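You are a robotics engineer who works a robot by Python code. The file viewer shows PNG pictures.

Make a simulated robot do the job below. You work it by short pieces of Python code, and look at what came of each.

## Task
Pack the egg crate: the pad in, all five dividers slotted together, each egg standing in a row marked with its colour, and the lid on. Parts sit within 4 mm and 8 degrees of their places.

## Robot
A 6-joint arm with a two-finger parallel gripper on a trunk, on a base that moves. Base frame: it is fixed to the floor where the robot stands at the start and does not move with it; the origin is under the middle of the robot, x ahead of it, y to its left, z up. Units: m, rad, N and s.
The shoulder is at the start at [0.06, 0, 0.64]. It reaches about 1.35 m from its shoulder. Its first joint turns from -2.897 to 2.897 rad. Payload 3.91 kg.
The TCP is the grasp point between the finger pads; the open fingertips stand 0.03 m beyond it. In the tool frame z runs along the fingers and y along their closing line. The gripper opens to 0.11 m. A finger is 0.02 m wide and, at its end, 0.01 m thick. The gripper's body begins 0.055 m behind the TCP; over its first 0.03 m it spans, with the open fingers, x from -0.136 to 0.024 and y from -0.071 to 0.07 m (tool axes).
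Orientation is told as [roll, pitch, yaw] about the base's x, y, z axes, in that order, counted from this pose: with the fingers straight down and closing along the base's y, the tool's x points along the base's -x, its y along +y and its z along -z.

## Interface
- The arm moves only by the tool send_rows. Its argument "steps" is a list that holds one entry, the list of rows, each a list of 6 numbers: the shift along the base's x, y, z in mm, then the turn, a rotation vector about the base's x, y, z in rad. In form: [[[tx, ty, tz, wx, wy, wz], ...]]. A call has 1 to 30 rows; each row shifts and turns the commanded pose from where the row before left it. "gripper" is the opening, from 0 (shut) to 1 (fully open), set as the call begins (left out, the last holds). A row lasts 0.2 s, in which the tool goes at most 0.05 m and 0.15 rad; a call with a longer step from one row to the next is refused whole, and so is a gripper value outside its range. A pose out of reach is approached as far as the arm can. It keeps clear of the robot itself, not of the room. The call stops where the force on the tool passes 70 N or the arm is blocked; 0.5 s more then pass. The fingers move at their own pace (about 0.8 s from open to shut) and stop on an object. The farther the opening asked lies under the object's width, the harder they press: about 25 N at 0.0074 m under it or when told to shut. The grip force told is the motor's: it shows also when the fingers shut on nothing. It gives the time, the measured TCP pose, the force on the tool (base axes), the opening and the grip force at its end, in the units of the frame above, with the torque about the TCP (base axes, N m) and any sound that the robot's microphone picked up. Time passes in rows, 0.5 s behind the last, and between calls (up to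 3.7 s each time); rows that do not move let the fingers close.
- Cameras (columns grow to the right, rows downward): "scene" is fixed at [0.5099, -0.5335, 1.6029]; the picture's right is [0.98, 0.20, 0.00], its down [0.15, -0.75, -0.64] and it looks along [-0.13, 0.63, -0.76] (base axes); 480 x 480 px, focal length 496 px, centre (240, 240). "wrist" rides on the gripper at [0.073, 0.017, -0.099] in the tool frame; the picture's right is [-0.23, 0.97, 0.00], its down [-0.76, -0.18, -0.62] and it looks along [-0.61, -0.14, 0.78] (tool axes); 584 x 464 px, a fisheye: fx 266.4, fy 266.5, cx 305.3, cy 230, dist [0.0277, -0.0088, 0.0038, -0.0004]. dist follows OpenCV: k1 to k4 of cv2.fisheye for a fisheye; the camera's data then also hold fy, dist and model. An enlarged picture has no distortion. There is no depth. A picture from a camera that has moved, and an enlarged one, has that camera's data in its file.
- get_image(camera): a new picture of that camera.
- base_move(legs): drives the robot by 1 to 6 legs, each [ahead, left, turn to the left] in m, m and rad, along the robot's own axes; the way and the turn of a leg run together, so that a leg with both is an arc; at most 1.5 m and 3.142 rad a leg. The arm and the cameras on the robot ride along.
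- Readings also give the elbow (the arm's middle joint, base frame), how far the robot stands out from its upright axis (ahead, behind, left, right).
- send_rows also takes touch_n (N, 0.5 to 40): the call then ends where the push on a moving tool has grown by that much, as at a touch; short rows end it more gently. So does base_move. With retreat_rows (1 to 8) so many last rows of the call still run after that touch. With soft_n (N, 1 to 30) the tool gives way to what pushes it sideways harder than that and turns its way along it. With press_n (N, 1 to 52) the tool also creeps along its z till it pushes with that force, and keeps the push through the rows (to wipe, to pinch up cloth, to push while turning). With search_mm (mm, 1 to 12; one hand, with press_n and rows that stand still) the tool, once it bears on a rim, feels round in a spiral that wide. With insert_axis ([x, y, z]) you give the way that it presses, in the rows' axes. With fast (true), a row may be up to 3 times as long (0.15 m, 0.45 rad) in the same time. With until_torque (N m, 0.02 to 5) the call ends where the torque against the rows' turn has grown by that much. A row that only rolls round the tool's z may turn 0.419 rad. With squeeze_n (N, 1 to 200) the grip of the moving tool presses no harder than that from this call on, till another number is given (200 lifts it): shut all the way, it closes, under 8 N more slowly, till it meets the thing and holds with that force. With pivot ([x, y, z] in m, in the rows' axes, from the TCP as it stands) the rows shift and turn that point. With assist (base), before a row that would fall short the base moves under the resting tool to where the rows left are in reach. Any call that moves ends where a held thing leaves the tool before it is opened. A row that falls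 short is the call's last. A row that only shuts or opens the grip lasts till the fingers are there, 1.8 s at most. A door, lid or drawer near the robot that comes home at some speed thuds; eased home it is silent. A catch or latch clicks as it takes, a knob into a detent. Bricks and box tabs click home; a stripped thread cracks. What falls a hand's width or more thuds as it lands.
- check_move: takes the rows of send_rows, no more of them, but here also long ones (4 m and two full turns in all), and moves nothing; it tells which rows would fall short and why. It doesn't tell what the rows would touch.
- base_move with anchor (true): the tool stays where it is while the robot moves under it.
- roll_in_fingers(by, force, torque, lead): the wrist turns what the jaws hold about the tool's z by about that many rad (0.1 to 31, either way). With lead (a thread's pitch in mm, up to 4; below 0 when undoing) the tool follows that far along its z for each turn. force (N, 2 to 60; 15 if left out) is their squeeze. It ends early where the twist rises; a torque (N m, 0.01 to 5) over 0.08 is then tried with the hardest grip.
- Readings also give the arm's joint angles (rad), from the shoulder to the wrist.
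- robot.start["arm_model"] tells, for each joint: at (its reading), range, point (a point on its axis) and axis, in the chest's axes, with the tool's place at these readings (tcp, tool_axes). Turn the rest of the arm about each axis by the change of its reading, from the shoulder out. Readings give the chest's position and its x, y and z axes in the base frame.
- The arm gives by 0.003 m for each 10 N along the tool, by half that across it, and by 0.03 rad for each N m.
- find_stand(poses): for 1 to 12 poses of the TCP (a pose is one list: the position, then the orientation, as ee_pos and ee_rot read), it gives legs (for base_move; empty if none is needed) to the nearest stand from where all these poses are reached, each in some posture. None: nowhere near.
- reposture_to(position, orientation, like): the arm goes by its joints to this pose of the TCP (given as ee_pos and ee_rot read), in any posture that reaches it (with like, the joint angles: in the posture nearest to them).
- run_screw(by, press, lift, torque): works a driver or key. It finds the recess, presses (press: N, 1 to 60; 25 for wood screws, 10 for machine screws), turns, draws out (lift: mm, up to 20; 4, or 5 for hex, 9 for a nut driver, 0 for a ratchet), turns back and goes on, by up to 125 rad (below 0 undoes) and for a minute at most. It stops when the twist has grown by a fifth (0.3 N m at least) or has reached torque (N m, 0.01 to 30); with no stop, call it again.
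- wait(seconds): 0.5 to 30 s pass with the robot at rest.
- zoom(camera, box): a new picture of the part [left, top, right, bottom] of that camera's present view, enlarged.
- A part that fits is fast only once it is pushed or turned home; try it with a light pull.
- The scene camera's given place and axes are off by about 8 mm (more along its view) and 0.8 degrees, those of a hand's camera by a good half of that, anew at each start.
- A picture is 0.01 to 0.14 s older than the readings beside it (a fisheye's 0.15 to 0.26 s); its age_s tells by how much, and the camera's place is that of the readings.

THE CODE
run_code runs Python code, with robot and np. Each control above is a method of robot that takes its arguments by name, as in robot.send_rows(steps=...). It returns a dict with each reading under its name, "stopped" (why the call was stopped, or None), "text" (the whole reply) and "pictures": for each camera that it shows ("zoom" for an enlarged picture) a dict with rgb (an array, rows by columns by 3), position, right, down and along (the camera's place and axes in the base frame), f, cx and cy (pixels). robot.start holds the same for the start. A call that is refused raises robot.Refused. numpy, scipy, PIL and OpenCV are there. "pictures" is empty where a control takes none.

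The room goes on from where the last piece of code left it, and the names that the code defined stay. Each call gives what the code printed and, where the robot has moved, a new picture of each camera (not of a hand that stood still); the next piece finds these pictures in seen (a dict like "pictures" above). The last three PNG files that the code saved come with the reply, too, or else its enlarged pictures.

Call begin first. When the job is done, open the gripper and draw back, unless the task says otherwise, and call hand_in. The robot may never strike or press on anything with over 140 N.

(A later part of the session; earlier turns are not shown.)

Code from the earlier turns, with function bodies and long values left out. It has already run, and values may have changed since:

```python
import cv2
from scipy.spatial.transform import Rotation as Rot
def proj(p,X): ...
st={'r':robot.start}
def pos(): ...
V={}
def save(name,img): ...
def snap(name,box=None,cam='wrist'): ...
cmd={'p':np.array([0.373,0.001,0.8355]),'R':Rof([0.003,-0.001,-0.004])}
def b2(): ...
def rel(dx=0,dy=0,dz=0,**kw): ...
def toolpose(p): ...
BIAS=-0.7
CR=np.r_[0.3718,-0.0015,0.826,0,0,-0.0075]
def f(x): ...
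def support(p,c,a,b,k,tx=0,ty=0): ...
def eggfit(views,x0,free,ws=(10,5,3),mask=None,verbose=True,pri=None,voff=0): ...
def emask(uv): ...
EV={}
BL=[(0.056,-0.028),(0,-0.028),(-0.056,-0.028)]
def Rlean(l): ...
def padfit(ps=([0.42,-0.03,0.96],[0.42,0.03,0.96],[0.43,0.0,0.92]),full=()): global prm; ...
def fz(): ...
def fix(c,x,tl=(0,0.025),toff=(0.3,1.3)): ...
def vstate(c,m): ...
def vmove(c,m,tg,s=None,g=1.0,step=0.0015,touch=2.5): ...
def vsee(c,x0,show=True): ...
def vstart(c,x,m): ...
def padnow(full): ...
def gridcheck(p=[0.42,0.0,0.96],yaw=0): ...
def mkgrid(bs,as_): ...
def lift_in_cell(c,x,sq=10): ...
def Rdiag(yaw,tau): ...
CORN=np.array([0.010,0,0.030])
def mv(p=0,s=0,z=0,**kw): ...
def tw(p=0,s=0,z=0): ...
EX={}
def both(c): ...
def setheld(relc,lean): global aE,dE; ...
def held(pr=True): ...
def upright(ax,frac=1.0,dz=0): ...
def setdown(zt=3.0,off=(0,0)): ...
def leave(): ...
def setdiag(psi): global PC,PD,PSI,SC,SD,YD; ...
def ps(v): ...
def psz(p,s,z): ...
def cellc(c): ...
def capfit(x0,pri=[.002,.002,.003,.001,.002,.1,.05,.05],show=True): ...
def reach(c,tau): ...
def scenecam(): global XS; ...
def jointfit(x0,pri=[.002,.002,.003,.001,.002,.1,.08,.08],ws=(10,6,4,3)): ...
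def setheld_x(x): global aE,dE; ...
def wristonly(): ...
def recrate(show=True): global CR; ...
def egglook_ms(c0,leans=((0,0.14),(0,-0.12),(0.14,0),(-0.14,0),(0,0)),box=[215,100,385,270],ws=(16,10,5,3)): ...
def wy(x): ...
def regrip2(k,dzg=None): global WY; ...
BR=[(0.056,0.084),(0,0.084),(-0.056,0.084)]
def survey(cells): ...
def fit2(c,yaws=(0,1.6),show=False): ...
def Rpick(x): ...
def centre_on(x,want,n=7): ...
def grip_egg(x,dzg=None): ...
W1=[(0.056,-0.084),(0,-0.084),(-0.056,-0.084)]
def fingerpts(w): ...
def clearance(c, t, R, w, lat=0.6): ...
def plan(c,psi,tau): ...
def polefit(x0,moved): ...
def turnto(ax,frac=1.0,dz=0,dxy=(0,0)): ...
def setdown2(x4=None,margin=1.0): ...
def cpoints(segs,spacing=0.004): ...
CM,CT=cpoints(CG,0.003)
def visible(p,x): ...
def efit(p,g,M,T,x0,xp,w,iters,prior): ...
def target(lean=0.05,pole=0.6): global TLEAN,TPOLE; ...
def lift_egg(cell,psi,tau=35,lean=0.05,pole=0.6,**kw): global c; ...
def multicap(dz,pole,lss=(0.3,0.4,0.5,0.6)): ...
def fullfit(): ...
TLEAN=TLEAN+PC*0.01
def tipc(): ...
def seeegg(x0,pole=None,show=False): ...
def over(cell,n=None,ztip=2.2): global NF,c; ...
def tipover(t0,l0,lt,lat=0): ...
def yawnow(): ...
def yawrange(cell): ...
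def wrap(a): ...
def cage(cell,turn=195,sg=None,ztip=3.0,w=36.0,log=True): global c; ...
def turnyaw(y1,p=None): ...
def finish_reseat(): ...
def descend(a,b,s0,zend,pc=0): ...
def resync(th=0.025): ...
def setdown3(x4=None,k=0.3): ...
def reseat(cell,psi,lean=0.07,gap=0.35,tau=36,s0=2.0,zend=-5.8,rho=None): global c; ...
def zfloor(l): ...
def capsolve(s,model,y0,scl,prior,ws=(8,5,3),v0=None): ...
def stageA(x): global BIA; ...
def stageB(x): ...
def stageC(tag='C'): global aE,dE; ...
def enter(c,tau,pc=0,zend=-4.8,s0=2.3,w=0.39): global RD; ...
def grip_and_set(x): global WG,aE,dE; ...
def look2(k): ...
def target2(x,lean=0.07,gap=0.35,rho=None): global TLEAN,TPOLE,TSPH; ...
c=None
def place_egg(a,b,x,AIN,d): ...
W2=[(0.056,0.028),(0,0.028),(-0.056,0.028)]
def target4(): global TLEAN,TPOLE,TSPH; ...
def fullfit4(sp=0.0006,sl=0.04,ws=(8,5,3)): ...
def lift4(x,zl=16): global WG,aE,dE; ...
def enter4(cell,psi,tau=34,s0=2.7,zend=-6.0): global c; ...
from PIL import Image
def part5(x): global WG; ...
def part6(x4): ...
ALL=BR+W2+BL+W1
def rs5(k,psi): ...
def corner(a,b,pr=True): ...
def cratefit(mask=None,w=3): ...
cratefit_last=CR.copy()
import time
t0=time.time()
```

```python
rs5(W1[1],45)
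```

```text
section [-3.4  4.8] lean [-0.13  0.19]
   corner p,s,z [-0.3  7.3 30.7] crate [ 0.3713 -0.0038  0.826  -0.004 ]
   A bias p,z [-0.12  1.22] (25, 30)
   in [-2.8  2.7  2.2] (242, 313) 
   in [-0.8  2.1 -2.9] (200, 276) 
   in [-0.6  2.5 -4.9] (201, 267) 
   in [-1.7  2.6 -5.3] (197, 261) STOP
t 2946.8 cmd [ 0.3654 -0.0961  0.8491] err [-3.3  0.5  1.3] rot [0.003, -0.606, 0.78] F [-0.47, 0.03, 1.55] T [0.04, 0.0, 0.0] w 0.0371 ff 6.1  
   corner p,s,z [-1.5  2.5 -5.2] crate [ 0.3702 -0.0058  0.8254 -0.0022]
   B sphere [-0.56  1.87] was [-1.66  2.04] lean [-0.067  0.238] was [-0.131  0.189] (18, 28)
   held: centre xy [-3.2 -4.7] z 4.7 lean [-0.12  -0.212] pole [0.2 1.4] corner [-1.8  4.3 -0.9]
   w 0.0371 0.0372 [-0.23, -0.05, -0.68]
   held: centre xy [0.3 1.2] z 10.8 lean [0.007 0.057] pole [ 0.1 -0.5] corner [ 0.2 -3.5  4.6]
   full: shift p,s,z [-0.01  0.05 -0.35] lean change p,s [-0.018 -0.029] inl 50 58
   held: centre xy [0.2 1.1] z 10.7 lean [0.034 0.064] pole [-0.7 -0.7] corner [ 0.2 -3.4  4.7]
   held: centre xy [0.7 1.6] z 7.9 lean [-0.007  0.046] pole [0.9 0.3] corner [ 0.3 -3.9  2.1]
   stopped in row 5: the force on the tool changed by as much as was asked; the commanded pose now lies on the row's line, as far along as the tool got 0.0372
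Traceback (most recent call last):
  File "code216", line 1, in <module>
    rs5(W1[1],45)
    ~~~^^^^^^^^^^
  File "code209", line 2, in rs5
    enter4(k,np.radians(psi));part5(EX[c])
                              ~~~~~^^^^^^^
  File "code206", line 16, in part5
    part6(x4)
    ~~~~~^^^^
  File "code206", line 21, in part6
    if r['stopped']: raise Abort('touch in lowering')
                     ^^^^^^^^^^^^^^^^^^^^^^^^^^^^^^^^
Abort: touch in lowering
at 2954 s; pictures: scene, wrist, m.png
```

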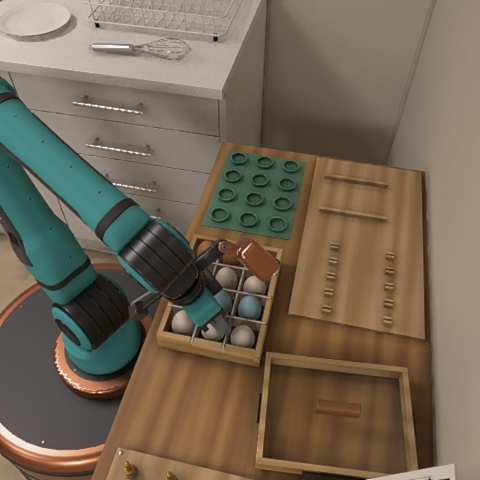

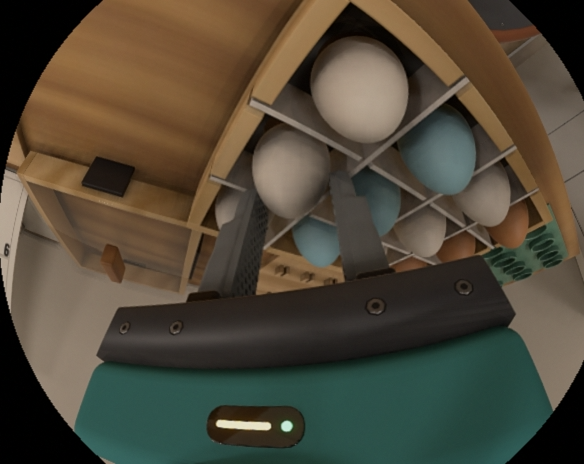

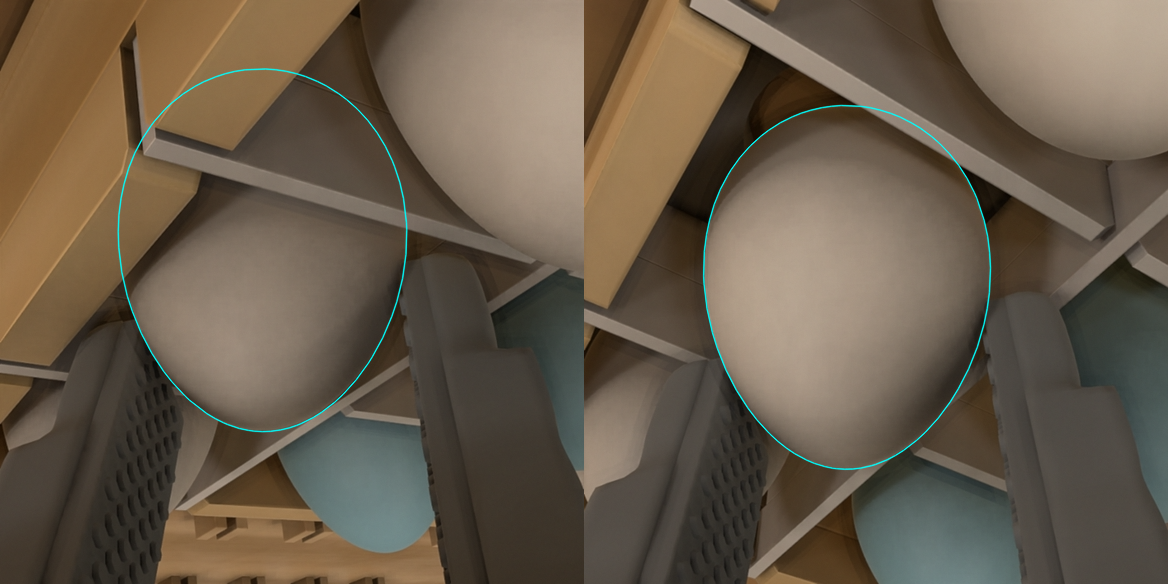

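```python
rel(dz=1.2,step=0.001,ease=False,settle=3,quiet=True);b2()
e,ax=held();print(cratefit.all)
setdown3(None);finish_reseat();look2(c)
```

```text
t 2954.6 cmd [ 0.3721 -0.0814  0.8588] err [-3.6 -0.  -0.5] rot [-0.113, -0.354, 0.825] F [-0.07, 0.16, -0.87] T [0.0, 0.02, -0.01] w 0.0372 ff 6.2  
   held: centre xy [-0.4  1.7] z 8.6 lean [0.006 0.047] pole [-0.5  0.4] corner [ 1.1 -3.4  2.7]
[([0.2, 0.4, -0.3], 305), ([0.2, 0.4, -0.4], 295), ([0.2, 0.4, -0.4], 299), ([0.2, 0.4, -0.3], 308)]
   zt 8.9 gap 1.2 (0, -0.028)
   tries 1 off p,s [-0.3  0.2] z 8.7 lean [ 0.028 -0.04 ]
t 2956.3 cmd [ 0.3724 -0.081   0.859 ] err [-2.5 -2.2  0.8] rot [-0.113, -0.354, 0.825] F [-0.43, 0.27, -0.04] T [-0.04, 0.02, -0.02] w 0.0411 ff 0.1  
   after opening the hand had moved [-1.1  0. ] -0.7
cell (0, -0.084) centre [-0.8  4.1] lean [-0.039  0.15 ] deg 8.9 sphere [-0.4  2.5] u [ 0.3 -0.2] inl 63
RESULT (0, -0.084) aimed pole [ 0.1 -0.2] lean [ 0.028 -0.04 ] z 8.7 -> pole [-0.6  0.1] lean [ 0.133 -0.079]
cell (0, -0.084) centre [-0.7  4. ] lean [-0.043  0.165] deg 9.8 sphere [-0.2  2.3] u [ 0.5 -0.7] inl 133
at 2971 s; pictures: scene, wrist, 3901_zoom.png, 3904_zoom.png, 3907_zoom.png
```

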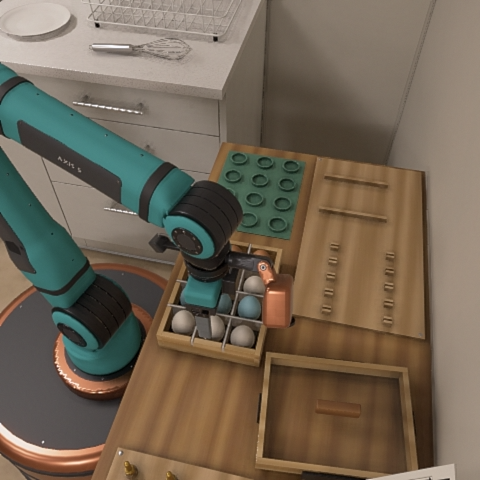

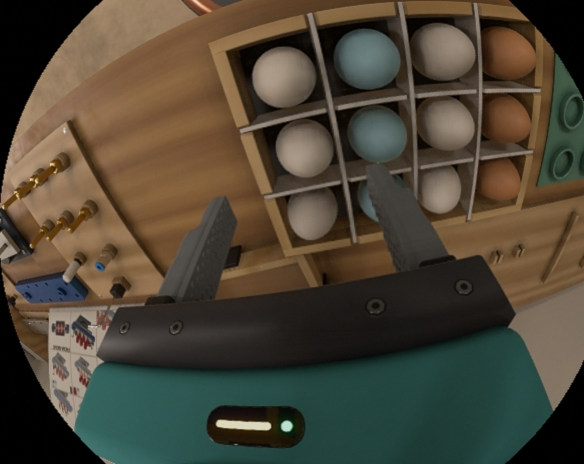

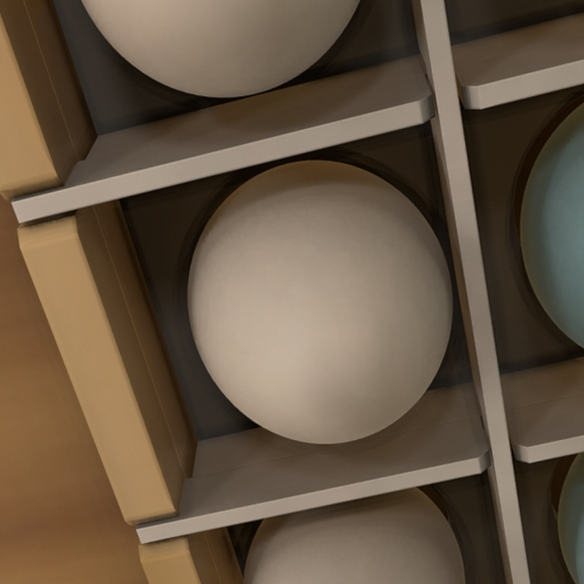

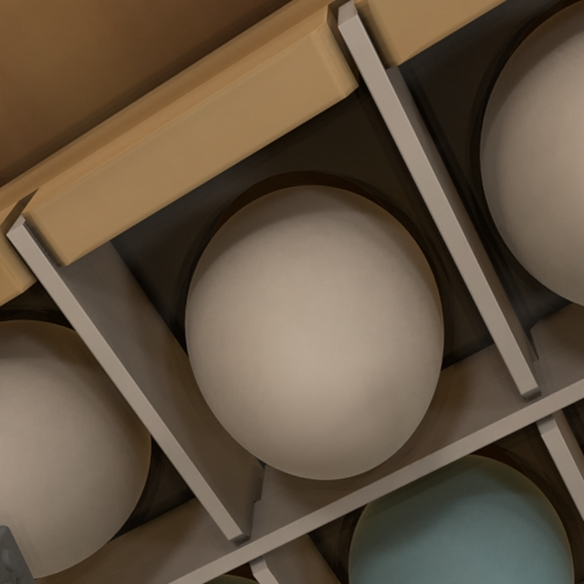

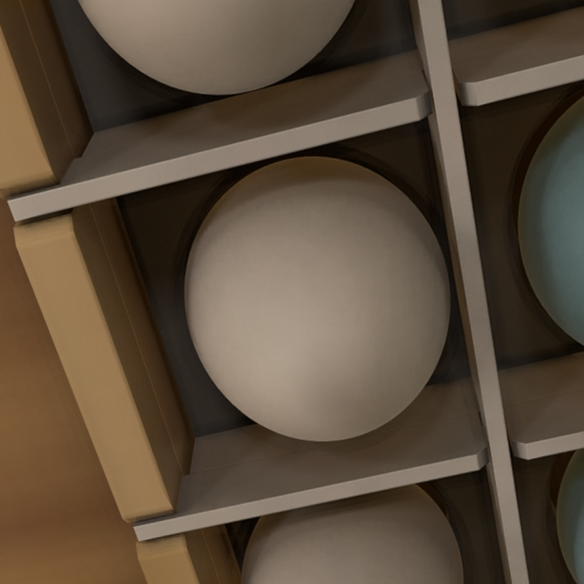

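```python
print(plan(W1[1],np.radians(-45),np.radians(34)))
rs5(W1[1],-45)
```

```text
(array([2.8, 4. ]), array([0.09, 0.15]), array([ 0. , 11.4]), (0.056, -0.084), 'every row is in reach')
section [2.8 4. ] lean [0.09 0.15]
   corner p,s,z [-2.2  3.9 30.5] crate [ 0.3707 -0.0037  0.8248 -0.0024]
   A bias p,z [0.47 0.68] (18, 26)
   in [2.6 3.  3. ] (293, 354) 
   in [ 0.9  3.9 -0.9] (267, 327) 
   in [ 0.3  3.  -3.7] (254, 301) 
   in [ 0.3  2.8 -5.5] (241, 286) 
   in [ 0.3  2.8 -5.6] (232, 286) 
t 2989.7 cmd [ 0.3659 -0.0778  0.85  ] err [-4.5 -1.6  0.6] rot [0.004, -0.598, -0.789] F [-0.12, 0.01, -0.12] T [0.0, 0.0, -0.01] w 0.0372 ff 6.7  
   corner p,s,z [ 0.3  2.6 -5.8] crate [ 0.369  -0.0044  0.8252 -0.0034]
   B sphere [-0.05  2.02] was [1.31 1.5 ] lean [0.021 0.19 ] was [0.087 0.147] (12, 30)
   held: centre xy [-2.2  3.4] z 4.2 lean [-0.116  0.153] pole [ 1.1 -0.9] corner [-0.   1.9 -1.7]
   w 0.0372 0.0372 [-0.24, 0.1, -0.7]
   held: centre xy [0.3 2.3] z 11.3 lean [-0.     0.047] pole [0.3 1. ] corner [ 1.  -1.3  5.1]
   full: shift p,s,z [-0.07  0.46  0.05] lean change p,s [0.049 0.033] inl 50 64
   held: centre xy [0.  2.6] z 11.3 lean [0.009 0.093] pole [-0.2 -0.1] corner [ 1.  -1.2  5.1]
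   held: centre xy [-0.1  2.7] z 6.0 lean [0.001 0.05 ] pole [-0.1  1.3] corner [ 0.9 -1.2 -0.3]
   None 0.0372
   zt 3.9 gap 5.3 (0.056, -0.084)
   tries 3 off p,s [0.3 0.1] z 4.0 lean [0.036 0.035]
t 2998.9 cmd [ 0.3727 -0.0847  0.8548] err [-4.4 -0.   1.5] rot [0.031, -0.415, -0.81] F [0.13, 0.25, -0.1] T [0.01, 0.0, 0.02] w 0.0405 ff 0.1  
   after opening the hand had moved [ 0.1 -0.1] 0.4
cell (0, -0.084) centre [-0.2  3.6] lean [-0.008  0.093] deg 5.4 sphere [-0.1  2.6] u [0.  0.9] inl 65
RESULT (0, -0.084) aimed pole [0.7 0.4] lean [0.036 0.035] z 4.0 -> pole [0.5 0.3] lean [0.06  0.072]
cell (0, -0.084) centre [-0.2  3.5] lean [-0.011  0.108] deg 6.2 sphere [-0.   2.4] u [0.1 0.4] inl 136
at 3014 s; pictures: scene, wrist, m.png
```

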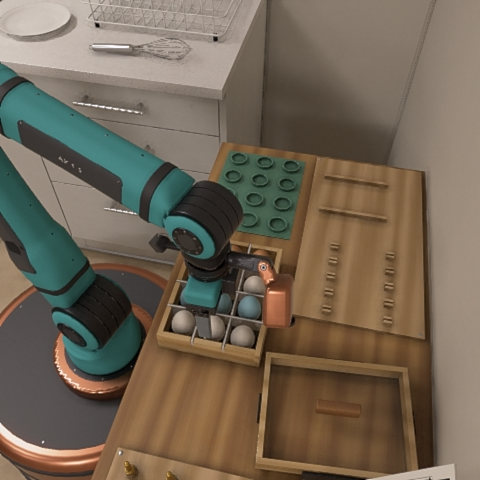

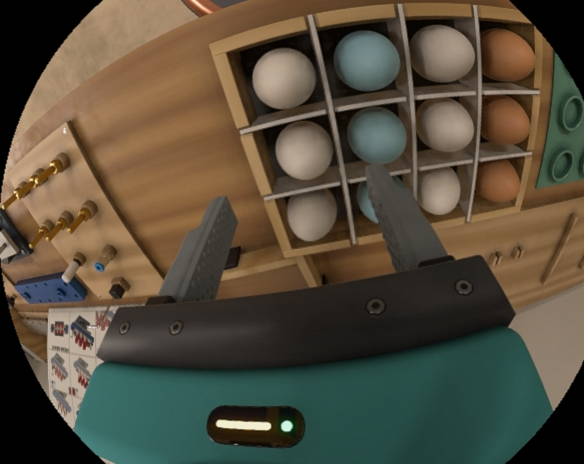

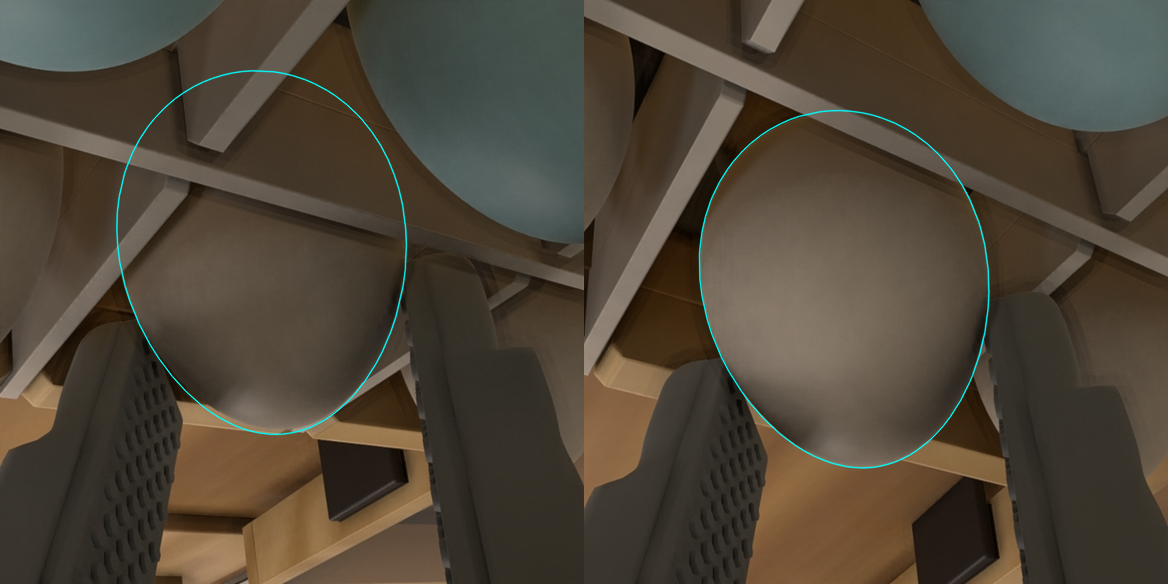

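```python
OLD={k:v.copy() for k,v in EX.items()}
import io,contextlib
def table(cells=None):
    old={k:v.copy() for k,v in EX.items()}
    with contextlib.redirect_stdout(io.StringIO()): survey(cells or ALL)
    for k in ALL:
        x=EX[k];o=old[k];print(k,'off',np.round((x[:2]-k)*1000,1),round(np.linalg.norm(x[:2]-k)*1000,1),' deg',round(np.degrees(np.hypot(*o[6:])),1),'->',round(np.degrees(np.hypot(*x[6:])),1),np.round(x[6:],3))
table([W1[0],W1[2],BL[2],BL[1],BL[0],W2[0],W2[1],W2[2],BR[2],BR[1],BR[0]])
Image.new('RGB',(8,8)).save('m.png')
```

```text
(0.056, 0.084) off [-1.5  3.3] 3.6  deg 7.9 -> 8.4 [-0.012  0.145]
(0, 0.084) off [-1.9  2.7] 3.3  deg 6.1 -> 6.7 [-0.024  0.114]
(-0.056, 0.084) off [-0.2  2.9] 2.9  deg 8.0 -> 10.0 [0.058 0.165]
(0.056, 0.028) off [-1.2 -4. ] 4.1  deg 7.2 -> 12.0 [-0.001 -0.209]
(0, 0.028) off [-2.3  1.9] 2.9  deg 3.9 -> 4.2 [-0.046  0.057]
(-0.056, 0.028) off [-1.2  2.3] 2.6  deg 5.6 -> 6.3 [-0.025  0.108]
(0.056, -0.028) off [-0.8  3. ] 3.1  deg 6.0 -> 6.3 [-0.015  0.109]
(0, -0.028) off [-1.1  2.5] 2.7  deg 5.1 -> 5.7 [-0.06  0.08]
(-0.056, -0.028) off [-0.8  3. ] 3.1  deg 7.0 -> 7.6 [0.024 0.131]
(0.056, -0.084) off [-0.2 -3.6] 3.6  deg 7.5 -> 8.0 [ 0.053 -0.129]
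(0, -0.084) off [-0.2  2.9] 2.9  deg 6.2 -> 6.2 [-0.011  0.108]
(-0.056, -0.084) off [0.6 1.9] 2.0  deg 4.0 -> 4.9 [0.024 0.082]
at 3038 s; pictures: scene, wrist, m.png
```

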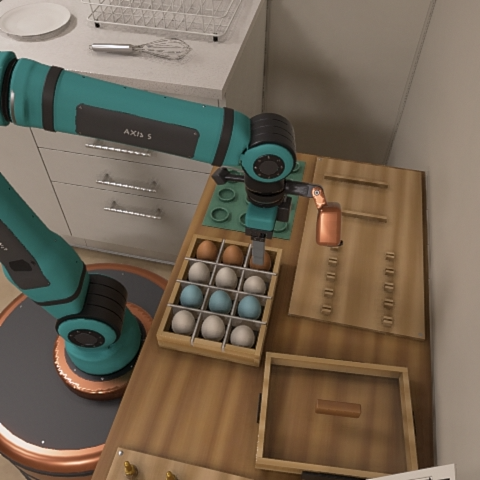

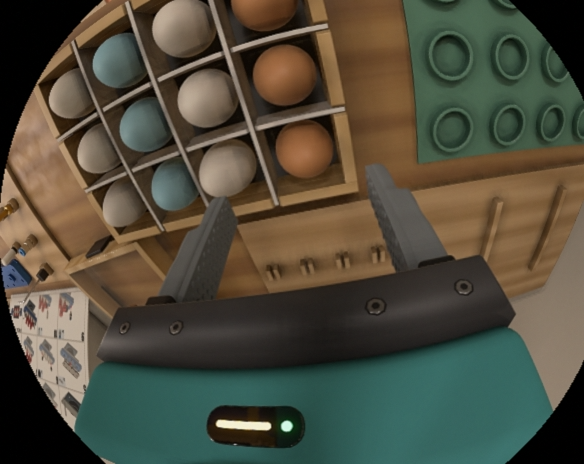

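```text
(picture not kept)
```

```python
def part6(x4):
    xm=held.x+0.8*(x4-held.x);setheld_x(xm);e,ax=held()
    r=turnto(ax,1.0,dz=8.5-e[2],dxy=np.clip((TSPH+10.5*TLEAN-e[:2])*0.7,-2.5,2.5));e,ax=held();print('  ',r['stopped'],st['r']['grip_width'])
    if r['stopped']: rel(dz=1.2,step=0.001,ease=False,settle=3,quiet=True)
    setdown3(None);finish_reseat();look2(c)
for psi in (45,135): print(plan(W2[0],np.radians(psi),np.radians(34)))
rs5(W2[0],45)
```

```text
(array([-2.3,  4.8]), array([-0.15,  0.15]), array([0. , 9.9]), (0.056, -0.028), 'every row is in reach')
(array([4.8, 2.3]), array([0.15, 0.15]), array([0., 8.]), (0.056, -0.028), 'every row is in reach')
section [-2.3  4.8] lean [-0.15  0.15]
   corner p,s,z [-0.4  7.1 31.1] crate [ 0.3705 -0.0034  0.8257 -0.0036]
   A bias p,z [-0.58  0.12] (29, 31)
   in [-1.   3.2  1.6] (302, 320) 
   in [ 0.1  2.9 -1.9] (282, 297) 
   in [ 0.2  3.3 -3.6] (275, 288) 
   in [ 0.1  3.1 -5.1] (267, 279) 
   in [-0.2  2.9 -6.3] (260, 270) 
t 3055.5 cmd [0.4224 0.0184 0.849 ] err [-4.5 -2.3  2. ] rot [0.009, -0.6, 0.773] F [0.01, 0.33, 0.26] T [-0.01, -0.04, 0.01] w 0.0387 ff 4.8  
   corner p,s,z [ 0.2  3.5 -6.3] crate [ 0.3702 -0.0026  0.8265 -0.005 ]
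   B sphere [0.5  1.85] was [-0.92  1.58] lean [-0.069  0.195] was [-0.147  0.149] (25, 27)
   held: centre xy [-2.4 -1.7] z 3.6 lean [-0.088 -0.185] pole [0.2 3.5] corner [ 0.8  2.2 -2.1]
   w 0.0387 0.0387 [0.22, 0.24, -0.77]
   held: centre xy [-0.6  1. ] z 11.5 lean [-0.004  0.046] pole [-0.5 -0.3] corner [ 1.9 -1.8  5.3]
   full: shift p,s,z [0.31 0.56 0.61] lean change p,s [-0.016  0.029] inl 56 68
   held: centre xy [-1.1  0.8] z 12.0 lean [-0.011  0.021] pole [-0.8  0.2] corner [ 1.9 -1.8  5.3]
   held: centre xy [-0.8  1.9] z 8.3 lean [0.001 0.053] pole [-0.9  0.4] corner [ 2.5 -2.9  1.5]
   None 0.0387
   zt 10.6 gap 1.8 (0.056, 0.084)
   touch [ 0.5 -0.6  1. ]
   touch [ 0.7 -0.4  1.2]
   tries 7 off p,s [ 0.1 -0.2] z 11.5 lean [ 0.037 -0.04 ]
t 3068.9 cmd [0.4284 0.0335 0.861 ] err [-4.2 -1.4 -1. ] rot [-0.117, -0.34, 0.829] F [0.03, 0.17, -0.16] T [0.02, -0.03, 0.0] w 0.0429 ff 0.0  
   after opening the hand had moved [-0.3  0. ] -0.5
cell (0.056, 0.028) centre [ 2.8 -0.1] lean [ 0.177 -0.022] deg 10.2 sphere [1.  0.1] u [-2.2  0.5] inl 68
RESULT (0.056, 0.028) aimed pole [ 0.4 -0.5] lean [ 0.037 -0.04 ] z 11.5 -> pole [1.7 1.3] lean [-0.14 -0.11]
cell (0.056, 0.028) centre [ 3.  -0.3] lean [ 0.173 -0.018] deg 10.0 sphere [ 1.1 -0.1] u [-2.   0.2] inl 140
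at 3084 s; pictures: scene, wrist, m.png
```

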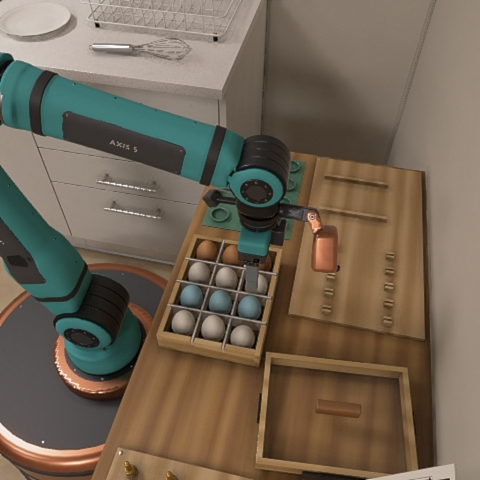

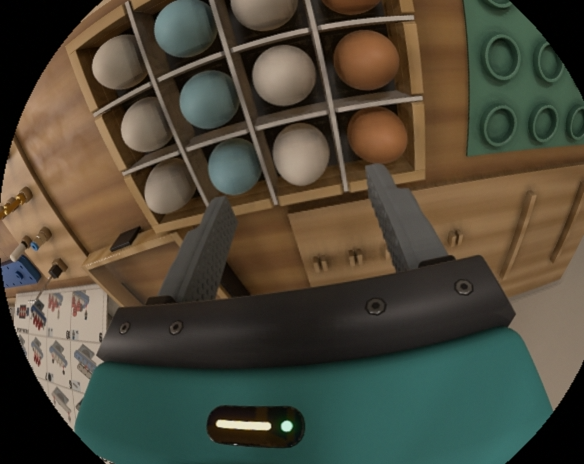

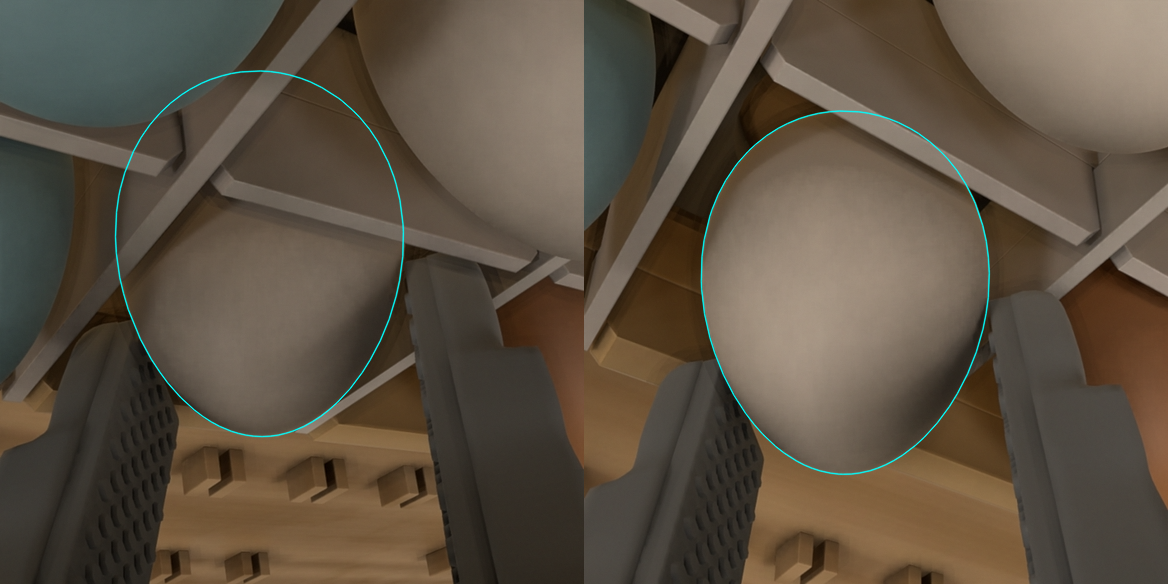

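```python
print(plan(W2[0],np.radians(-135),np.radians(34)))
rs5(W2[0],-135)
```

```text
(array([2.4, 1.4]), array([0.14, 0.11]), array([0. , 7.3]), (0.056, -0.028), 'every row is in reach')
section [2.4 1.4] lean [0.14 0.11]
   corner p,s,z [ 0.9 -4.2 31.5] crate [ 0.3694 -0.0037  0.8263 -0.0008]
   A bias p,z [0.4  0.68] (18, 30)
   in [2.3 2.  2.4] (312, 365) 
   in [ 0.8  2.2 -1.8] (298, 355) 
   in [-0.2  2.9 -3.2] (289, 336) 
   in [ 0.4  2.1 -5.2] (277, 334) 
   in [ 0.3  2.2 -5.3] (271, 335) STOP
t 3105.0 cmd [0.4391 0.0345 0.8517] err [-4.7 -2.4 -1.6] rot [0.008, -0.606, -2.366] F [0.16, -0.06, 0.13] T [-0.03, -0.03, 0.02] w 0.0386 ff 6.3  
   corner p,s,z [ 0.1  2.  -5.2] crate [ 0.3689 -0.0028  0.8249  0.0007]
   B sphere [0.32 0.88] was [1.16 0.6 ] lean [0.1   0.122] was [0.135 0.109] (18, 31)
   held: centre xy [3.3 0.7] z 4.3 lean [0.158 0.015] pole [-1.2  0.3] corner [ 0.8  3.  -1.3]
   w 0.0386 0.0386 [0.43, 0.01, -0.17]
   held: centre xy [-0.   1.6] z 11.9 lean [-0.006  0.05 ] pole [0.2 0.2] corner [-2.7  0.9  6.3]
   full: shift p,s,z [-0.25  1.21  0.63] lean change p,s [0.034 0.01 ] inl 52 65
   held: centre xy [0.5 2.4] z 12.4 lean [0.019 0.036] pole [-0.1  1.4] corner [-2.7  0.8  6.2]
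   held: centre xy [0.4 2.1] z 9.8 lean [-0.     0.049] pole [0.4 0.7] corner [-2.6  0.5  3.6]
   None 0.0386
   zt 9.5 gap 4.5 (0, 0.028)
   tries 1 off p,s [0.4 0.1] z 9.8 lean [-0.035  0.035]
t 3112.5 cmd [0.4292 0.0375 0.86  ] err [-4.2 -3.3 -0.2] rot [0.191, -0.504, -2.452] F [-0.14, -0.18, 0.72] T [0.03, 0.05, 0.0] w 0.0426 ff 0.1  
   after opening the hand had moved [-0.3 -0.1] -0.3
cell (0.056, 0.028) centre [-1.1  3. ] lean [-0.016  0.101] deg 5.9 sphere [-0.9  1.9] u [-0.6  0.1] inl 65
RESULT (0.056, 0.028) aimed pole [0.1 0.6] lean [-0.035  0.035] z 9.8 -> pole [-0.2 -0.5] lean [-0.082  0.061]
cell (0.056, 0.028) centre [-1.   2.8] lean [-0.017  0.105] deg 6.1 sphere [-0.8  1.7] u [-0.5 -0.2] inl 135
at 3131 s; pictures: scene, wrist, m.png
```

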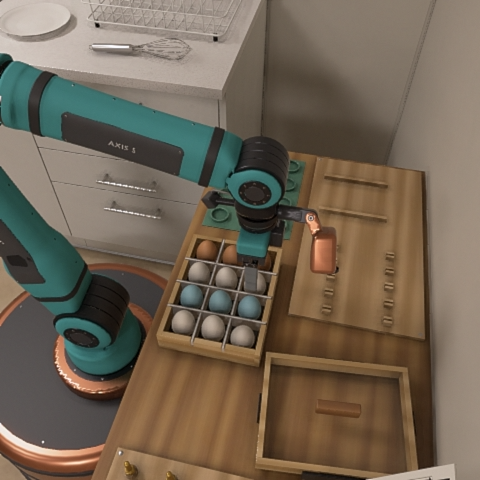

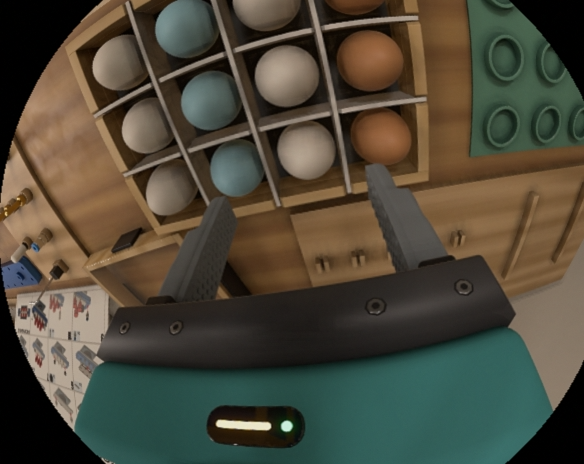

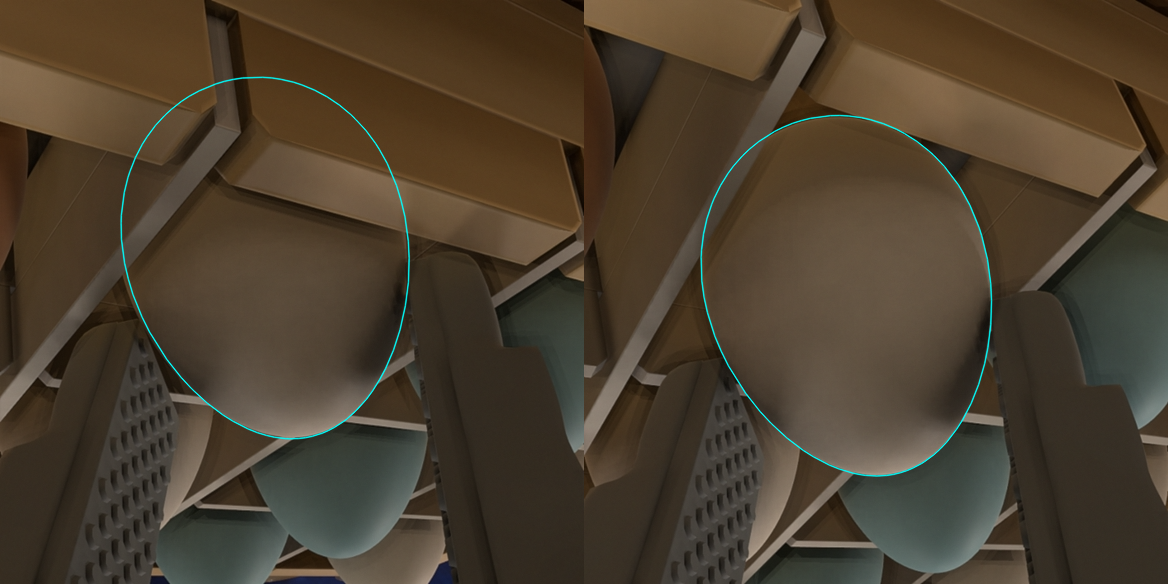

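```python
look2(W1[0])
print(plan(W1[0],np.radians(135),np.radians(34)))
rs5(W1[0],135)
```

```text
cell (0.056, -0.084) centre [-0.3 -3.4] lean [ 0.051 -0.129] deg 8.0 sphere [-0.8 -2.1] u [-1.7  0.3] inl 133
(array([3.1, 2.2]), array([0.05, 0.13]), array([-1.2, 11.8]), (0, -0.084), 'every row is in reach')
section [3.1 2.2] lean [0.05 0.13]
   corner p,s,z [11.3 -0.3 29.4] crate [ 0.3699 -0.0027  0.8255 -0.0033]
   A bias p,z [-0.24  0.36] (17, 28)
   in [2.  1.4 3. ] (248, 290) 
   in [ 1.5  1.6 -0.7] (227, 269) 
   in [ 1.1  2.4 -1.9] (223, 266) 
   in [ 0.2  2.4 -1.9] (221, 267) 
   in [ 0.2  3.5 -4.2] (212, 250) 
   in [ 0.2  2.8 -5.2] (205, 246) 
   in [ 0.1  2.2 -6.2] (208, 247) 
t 3163.9 cmd [ 0.4423 -0.0916  0.8494] err [-6.8 -4.5  1.3] rot [0.017, -0.603, 2.336] F [-0.44, 0.11, 0.08] T [0.03, 0.01, 0.0] w 0.0379 ff 5.9  
   corner p,s,z [-0.2  2.6 -6.2] crate [ 0.3709 -0.0032  0.8259 -0.0048]
   B sphere [0.54 2.41] was [2.17 1.16] lean [-0.034  0.201] was [0.055 0.128] (21, 26)
   held: centre xy [ 3.6 -3.6] z 3.3 lean [ 0.164 -0.116] pole [-1.  -0.3] corner [-0.1  4.3 -2.6]
   w 0.0379 0.0379 [0.13, -0.16, -0.81]
   held: centre xy [-0.1  1.7] z 11.8 lean [0.003 0.048] pole [-0.2  0.3] corner [-1.1 -3.   5.5]
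   full: shift p,s,z [-0.23 -0.84 -0.15] lean change p,s [0.008 0.049] inl 63 68
   held: centre xy [-0.5  2.3] z 11.7 lean [0.026 0.017] pole [-1.2  1.8] corner [-1.1 -3.   5.5]
   held: centre xy [0.2 2. ] z 9.2 lean [0.002 0.048] pole [0.1 0.6] corner [-1.4 -2.4  2.9]
   None 0.0379
   zt 6.5 gap 3.5 (0, -0.084)
   tries 5 off p,s [ 0.3 -0.1] z 6.2 lean [-0.036 -0.034]
t 3175.1 cmd [ 0.4333 -0.0809  0.8573] err [-8.3 -3.8  0.7] rot [0.026, -0.326, 2.35] F [-0.05, -0.17, -0.12] T [0.01, -0.01, 0.0] w 0.0417 ff 0.1  
   after opening the hand had moved [0.6 0.3] 0.1
cell (0.056, -0.084) centre [-0.5  2.8] lean [-0.017  0.082] deg 4.8 sphere [-0.3  2. ] u [-0.   0.5] inl 68
RESULT (0.056, -0.084) aimed pole [-0.2 -0.4] lean [-0.036 -0.034] z 6.2 -> pole [-0.2 -0.1] lean [-0.046 -0.07 ]
cell (0.056, -0.084) centre [-0.4  2.7] lean [-0.006  0.09 ] deg 5.2 sphere [-0.3  1.8] u [-0.2  0.2] inl 137
at 3193 s; pictures: scene, wrist, m.png
```

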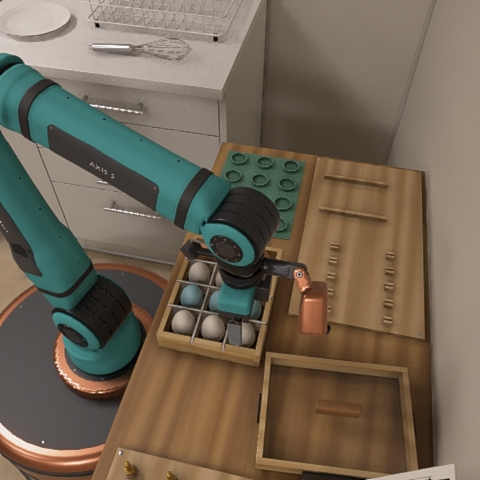

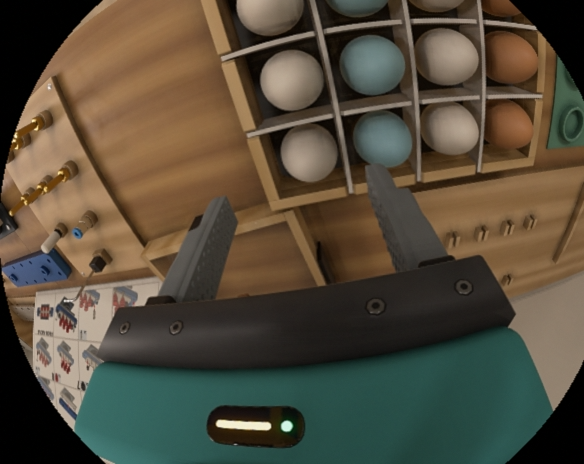

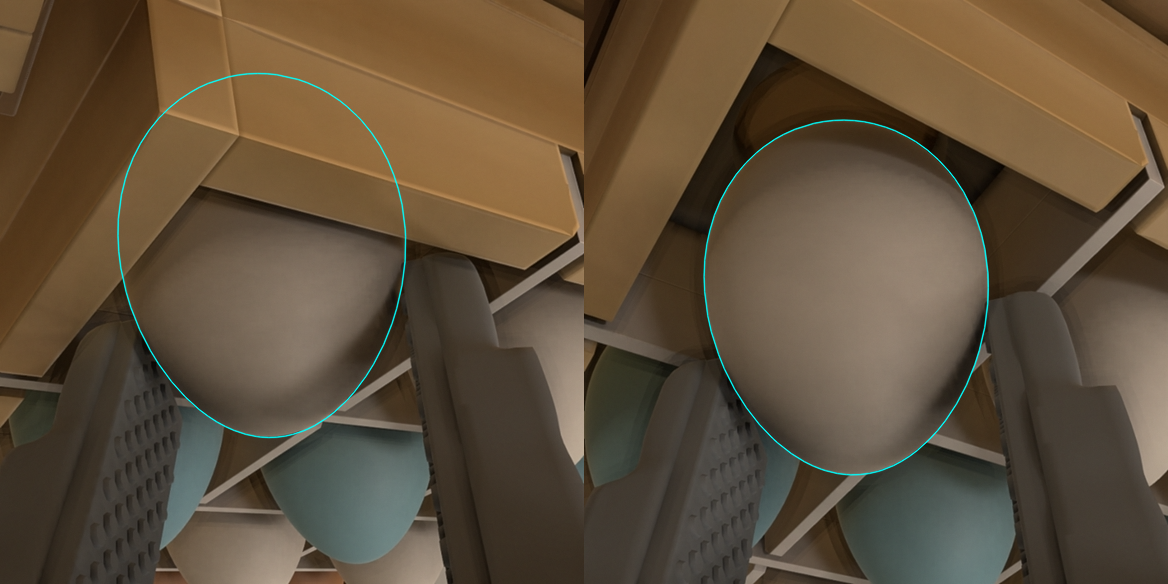

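```python
def rebase(): cmd['p']=pos()+np.array([0.0015,0,-0.0015])
rebase()
look2(BR[2])
for psi in (-45,-135): print(plan(BR[2],np.radians(psi),np.radians(34)))
rs5(BR[2],-135);rebase()
```

```text
cell (-0.056, 0.084) centre [0.7 4.1] lean [0.04  0.192] deg 11.2 sphere [0.3 2. ] u [-0.4 -1.4] inl 118
(array([2.9, 2. ]), array([0.16, 0.11]), array([-1.2,  7.1]), (0, 0.084), 'every row is in reach')
(array([-2. ,  2.9]), array([-0.11,  0.16]), array([-1.2,  7.9]), (-0.056, 0.028), 'every row is in reach')
section [-2.   2.9] lean [-0.11  0.16]
!! ["out of reach, approached as far as the arm can: row 28 (row 28: the arm would meet the robot's body; short by 0.001 m and 0.07 rad)"]
   resync [0.018 0.017 0.094]
   corner p,s,z [-4.2 -0.9 31.7] crate [ 0.3693 -0.0041  0.8251 -0.0021]
   A bias p,z [0.21 0.29] (23, 31)
   in [-1.   3.4  1.4] (290, 356) 
   in [-0.5  2.7 -1.3] (272, 332) 
   in [-0.8  2.6 -3.4] (254, 313) 
   in [-0.5  3.3 -4.9] (251, 308) 
   in [-0.6  3.  -6.6] (241, 309) STOP
t 3222.1 cmd [0.325  0.09   0.8505] err [-2.4  0.4 -0. ] rot [-0.003, -0.594, -2.36] F [-0.12, -0.08, 0.04] T [0.03, 0.01, -0.01] w 0.0379 ff 6.4  
   corner p,s,z [-0.6  2.7 -6.7] crate [ 0.3699 -0.0033  0.8269 -0.0024]
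   B sphere [-0.56  1.76] was [-0.93  1.53] lean [-0.092  0.175] was [-0.107  0.164] (20, 29)
   held: centre xy [1.1 3.8] z 4.0 lean [0.058 0.187] pole [-0.6 -1.6] corner [-1.8  2.4 -2.5]
   w 0.0379 0.0379 [-0.3, 0.08, -0.29]
   held: centre xy [0.4 3. ] z 11.3 lean [-0.001  0.051] pole [0.5 1.5] corner [-1.5  0.9  4.9]
   full: shift p,s,z [0.12 0.37 0.32] lean change p,s [-0.008  0.024] inl 49 68
   held: centre xy [0.7 3.1] z 11.6 lean [0.008 0.069] pole [0.5 1.2] corner [-1.5  0.9  4.9]
   held: centre xy [0.4 2.9] z 8.8 lean [-0.004  0.049] pole [0.6 1.6] corner [-1.5  0.5  2.1]
   None 0.0379
   zt 5.7 gap 2.7 (-0.056, 0.028)
   tries 5 off p,s [0.2 0. ] z 5.7 lean [-0.037  0.031]
t 3232.5 cmd [0.3204 0.0831 0.8568] err [-2.3  0.1  1. ] rot [-0.071, -0.434, -2.325] F [-0.09, 0.19, -0.23] T [0.0, 0.02, 0.01] w 0.0418 ff 0.1  
   after opening the hand had moved [ 0.1 -0.2] 0.0
cell (-0.056, 0.084) centre [-0.2  3.9] lean [0.022 0.162] deg 9.4 sphere [-0.5  2.2] u [-0.8 -0.7] inl 52
RESULT (-0.056, 0.084) aimed pole [-0.1  0.6] lean [-0.037  0.031] z 5.7 -> pole [ 0.2 -1.2] lean [-0.099  0.13 ]
cell (-0.056, 0.084) centre [-0.3  3.5] lean [0.002 0.137] deg 7.9 sphere [-0.4  2. ] u [-0.4 -0.4] inl 114
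at 3251 s; pictures: scene, wrist, m.png
```

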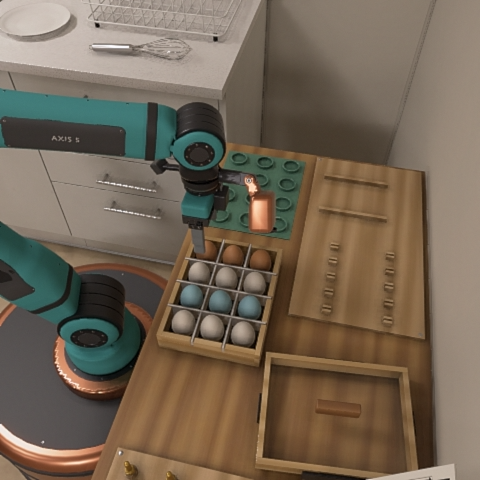

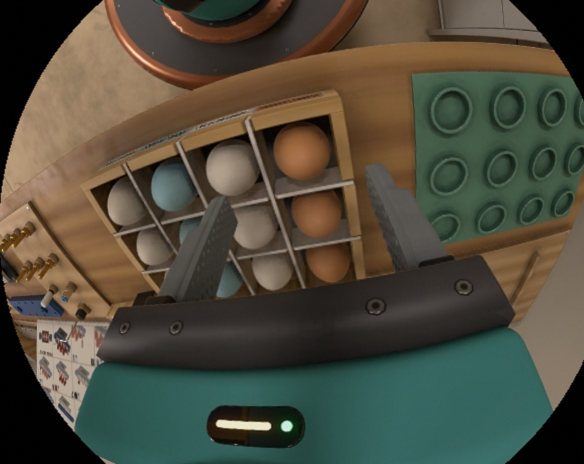

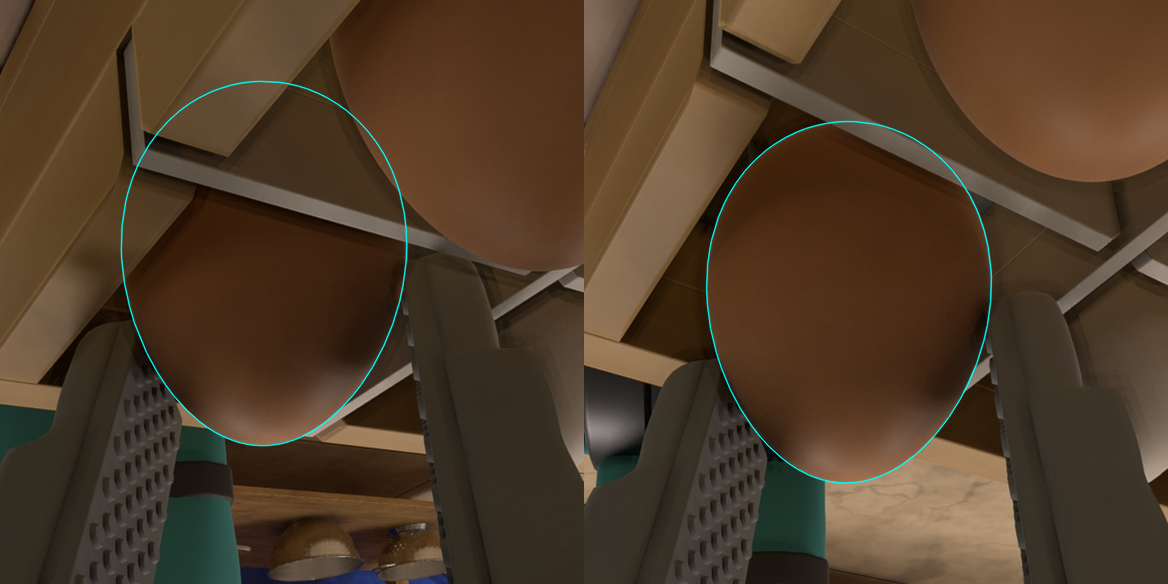

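```python
rs5(BR[2],-45);rebase()
```

```text
section [1.4 2.3] lean [0.1 0.1]
   corner p,s,z [-1.4  4.5 32.4] crate [ 0.3709 -0.0045  0.8262 -0.0002]
   A bias p,z [-0.03  0.55] (19, 31)
   in [1.6 3.2 2.1] (241, 284) 
   in [ 0.5  2.7 -2. ] (217, 266) 
   in [ 0.1  3.1 -4.4] (206, 248) 
   in [ 0.3  2.3 -5.7] (209, 248) 
t 3266.6 cmd [0.3079 0.089  0.849 ] err [-0.8  0.5  2.4] rot [0.009, -0.591, -0.795] F [-0.17, 0.43, 1.47] T [0.02, 0.01, -0.01] w 0.0375 ff 6.4  
   corner p,s,z [ 0.8  1.6 -5.7] crate [ 0.3703 -0.005   0.8255 -0.0037]
   B sphere [1.12 1.4 ] was [1.05 1.42] lean [0.092 0.096] was [0.099 0.096] (22, 30)
   held: centre xy [-0.8  3.7] z 5.0 lean [-0.001  0.132] pole [-0.8 -0.1] corner [ 0.6  2.9 -0.9]
   w 0.0375 0.0375 [-0.01, 0.27, -0.99]
   held: centre xy [-0.5  1.3] z 11.9 lean [0.002 0.053] pole [-0.5 -0.2] corner [-1.   0.7  6. ]
   full: shift p,s,z [ 0.11 -0.31 -0.25] lean change p,s [-0.015 -0.005] inl 46 60
   held: centre xy [-0.2  1.2] z 11.7 lean [-0.003  0.041] pole [-0.1 -0. ] corner [-1.   0.7  5.9]
   held: centre xy [0.3 1.7] z 9.5 lean [0.004 0.053] pole [0.1 0.2] corner [-0.3  0.7  3.7]
   None 0.0375
   zt 2.6 gap 4.5 (-0.056, 0.028)
   tries 12 off p,s [-0.3 -0.2] z 2.8 lean [0.039 0.034]
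t 3283.2 cmd [0.3092 0.0854 0.8512] err [-0.1 -0.7  3.2] rot [0.059, -0.531, -0.824] F [0.03, 0.02, -0.24] T [-0.02, -0.01, 0.05] w 0.0415 ff 0.1  
   after opening the hand had moved [0.4 0.1] 0.3
cell (-0.056, 0.084) centre [-0.  4.] lean [0.032 0.148] deg 8.7 sphere [-0.3  2.4] u [-0.9 -0.2] inl 59
RESULT (-0.056, 0.084) aimed pole [0.  0.2] lean [0.039 0.034] z 2.8 -> pole [-0.9  0.2] lean [0.127 0.082]
cell (-0.056, 0.084) centre [0.  3.5] lean [0.005 0.141] deg 8.1 sphere [-0.   2.1] u [-0.1 -0.5] inl 114
at 3299 s; pictures: scene, wrist, m.png
```

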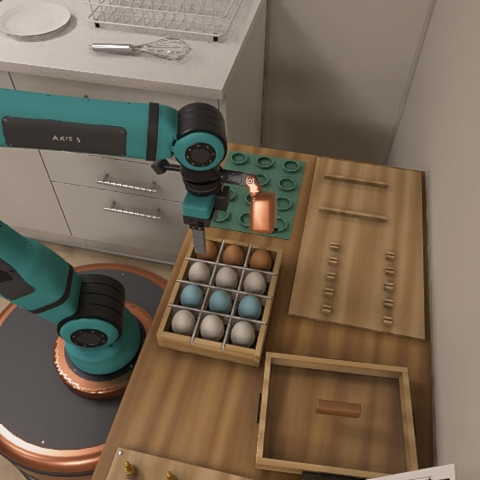

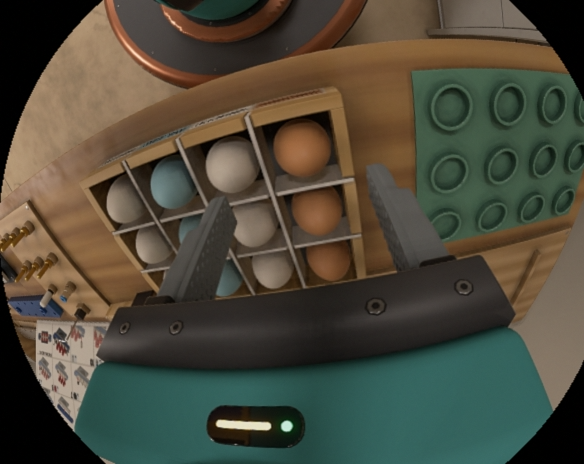

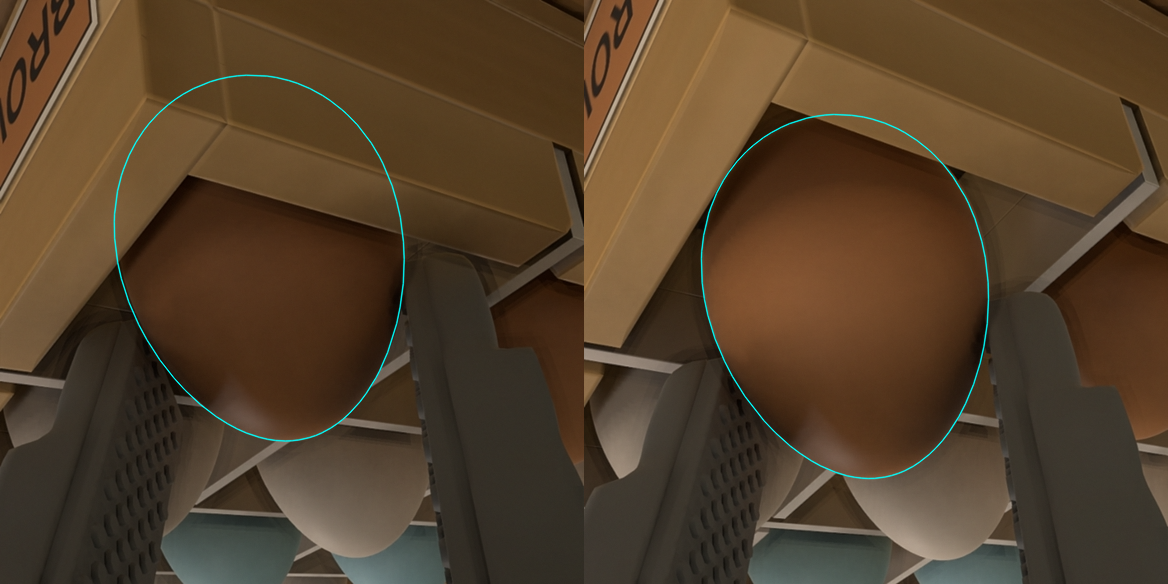

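```python
k=BR[2];x=fit2(k,(0,1.3))
ims=[]
for i,y in enumerate((0,1.3)):
    p=EV[k,y];im=(255*(p['rgb']/255.)**0.55).astype(np.uint8)
    uv,_=support(p,x[:3]+eggfit.off[i],*x[3:])
    for u in uv: cv2.circle(im,tuple(np.round((u-0.5)*16).astype(int)),14,(0,255,255),-1,cv2.LINE_AA,4)
    ims.append(im)
save('m',np.hstack(ims))
```

```text
cell (-0.056, 0.084) centre [0.  3.6] lean [0.006 0.142] deg 8.1 sphere [-0.1  2.1] u [-0.2 -0.5] inl 114
at 3299 s; pictures: m.png
```

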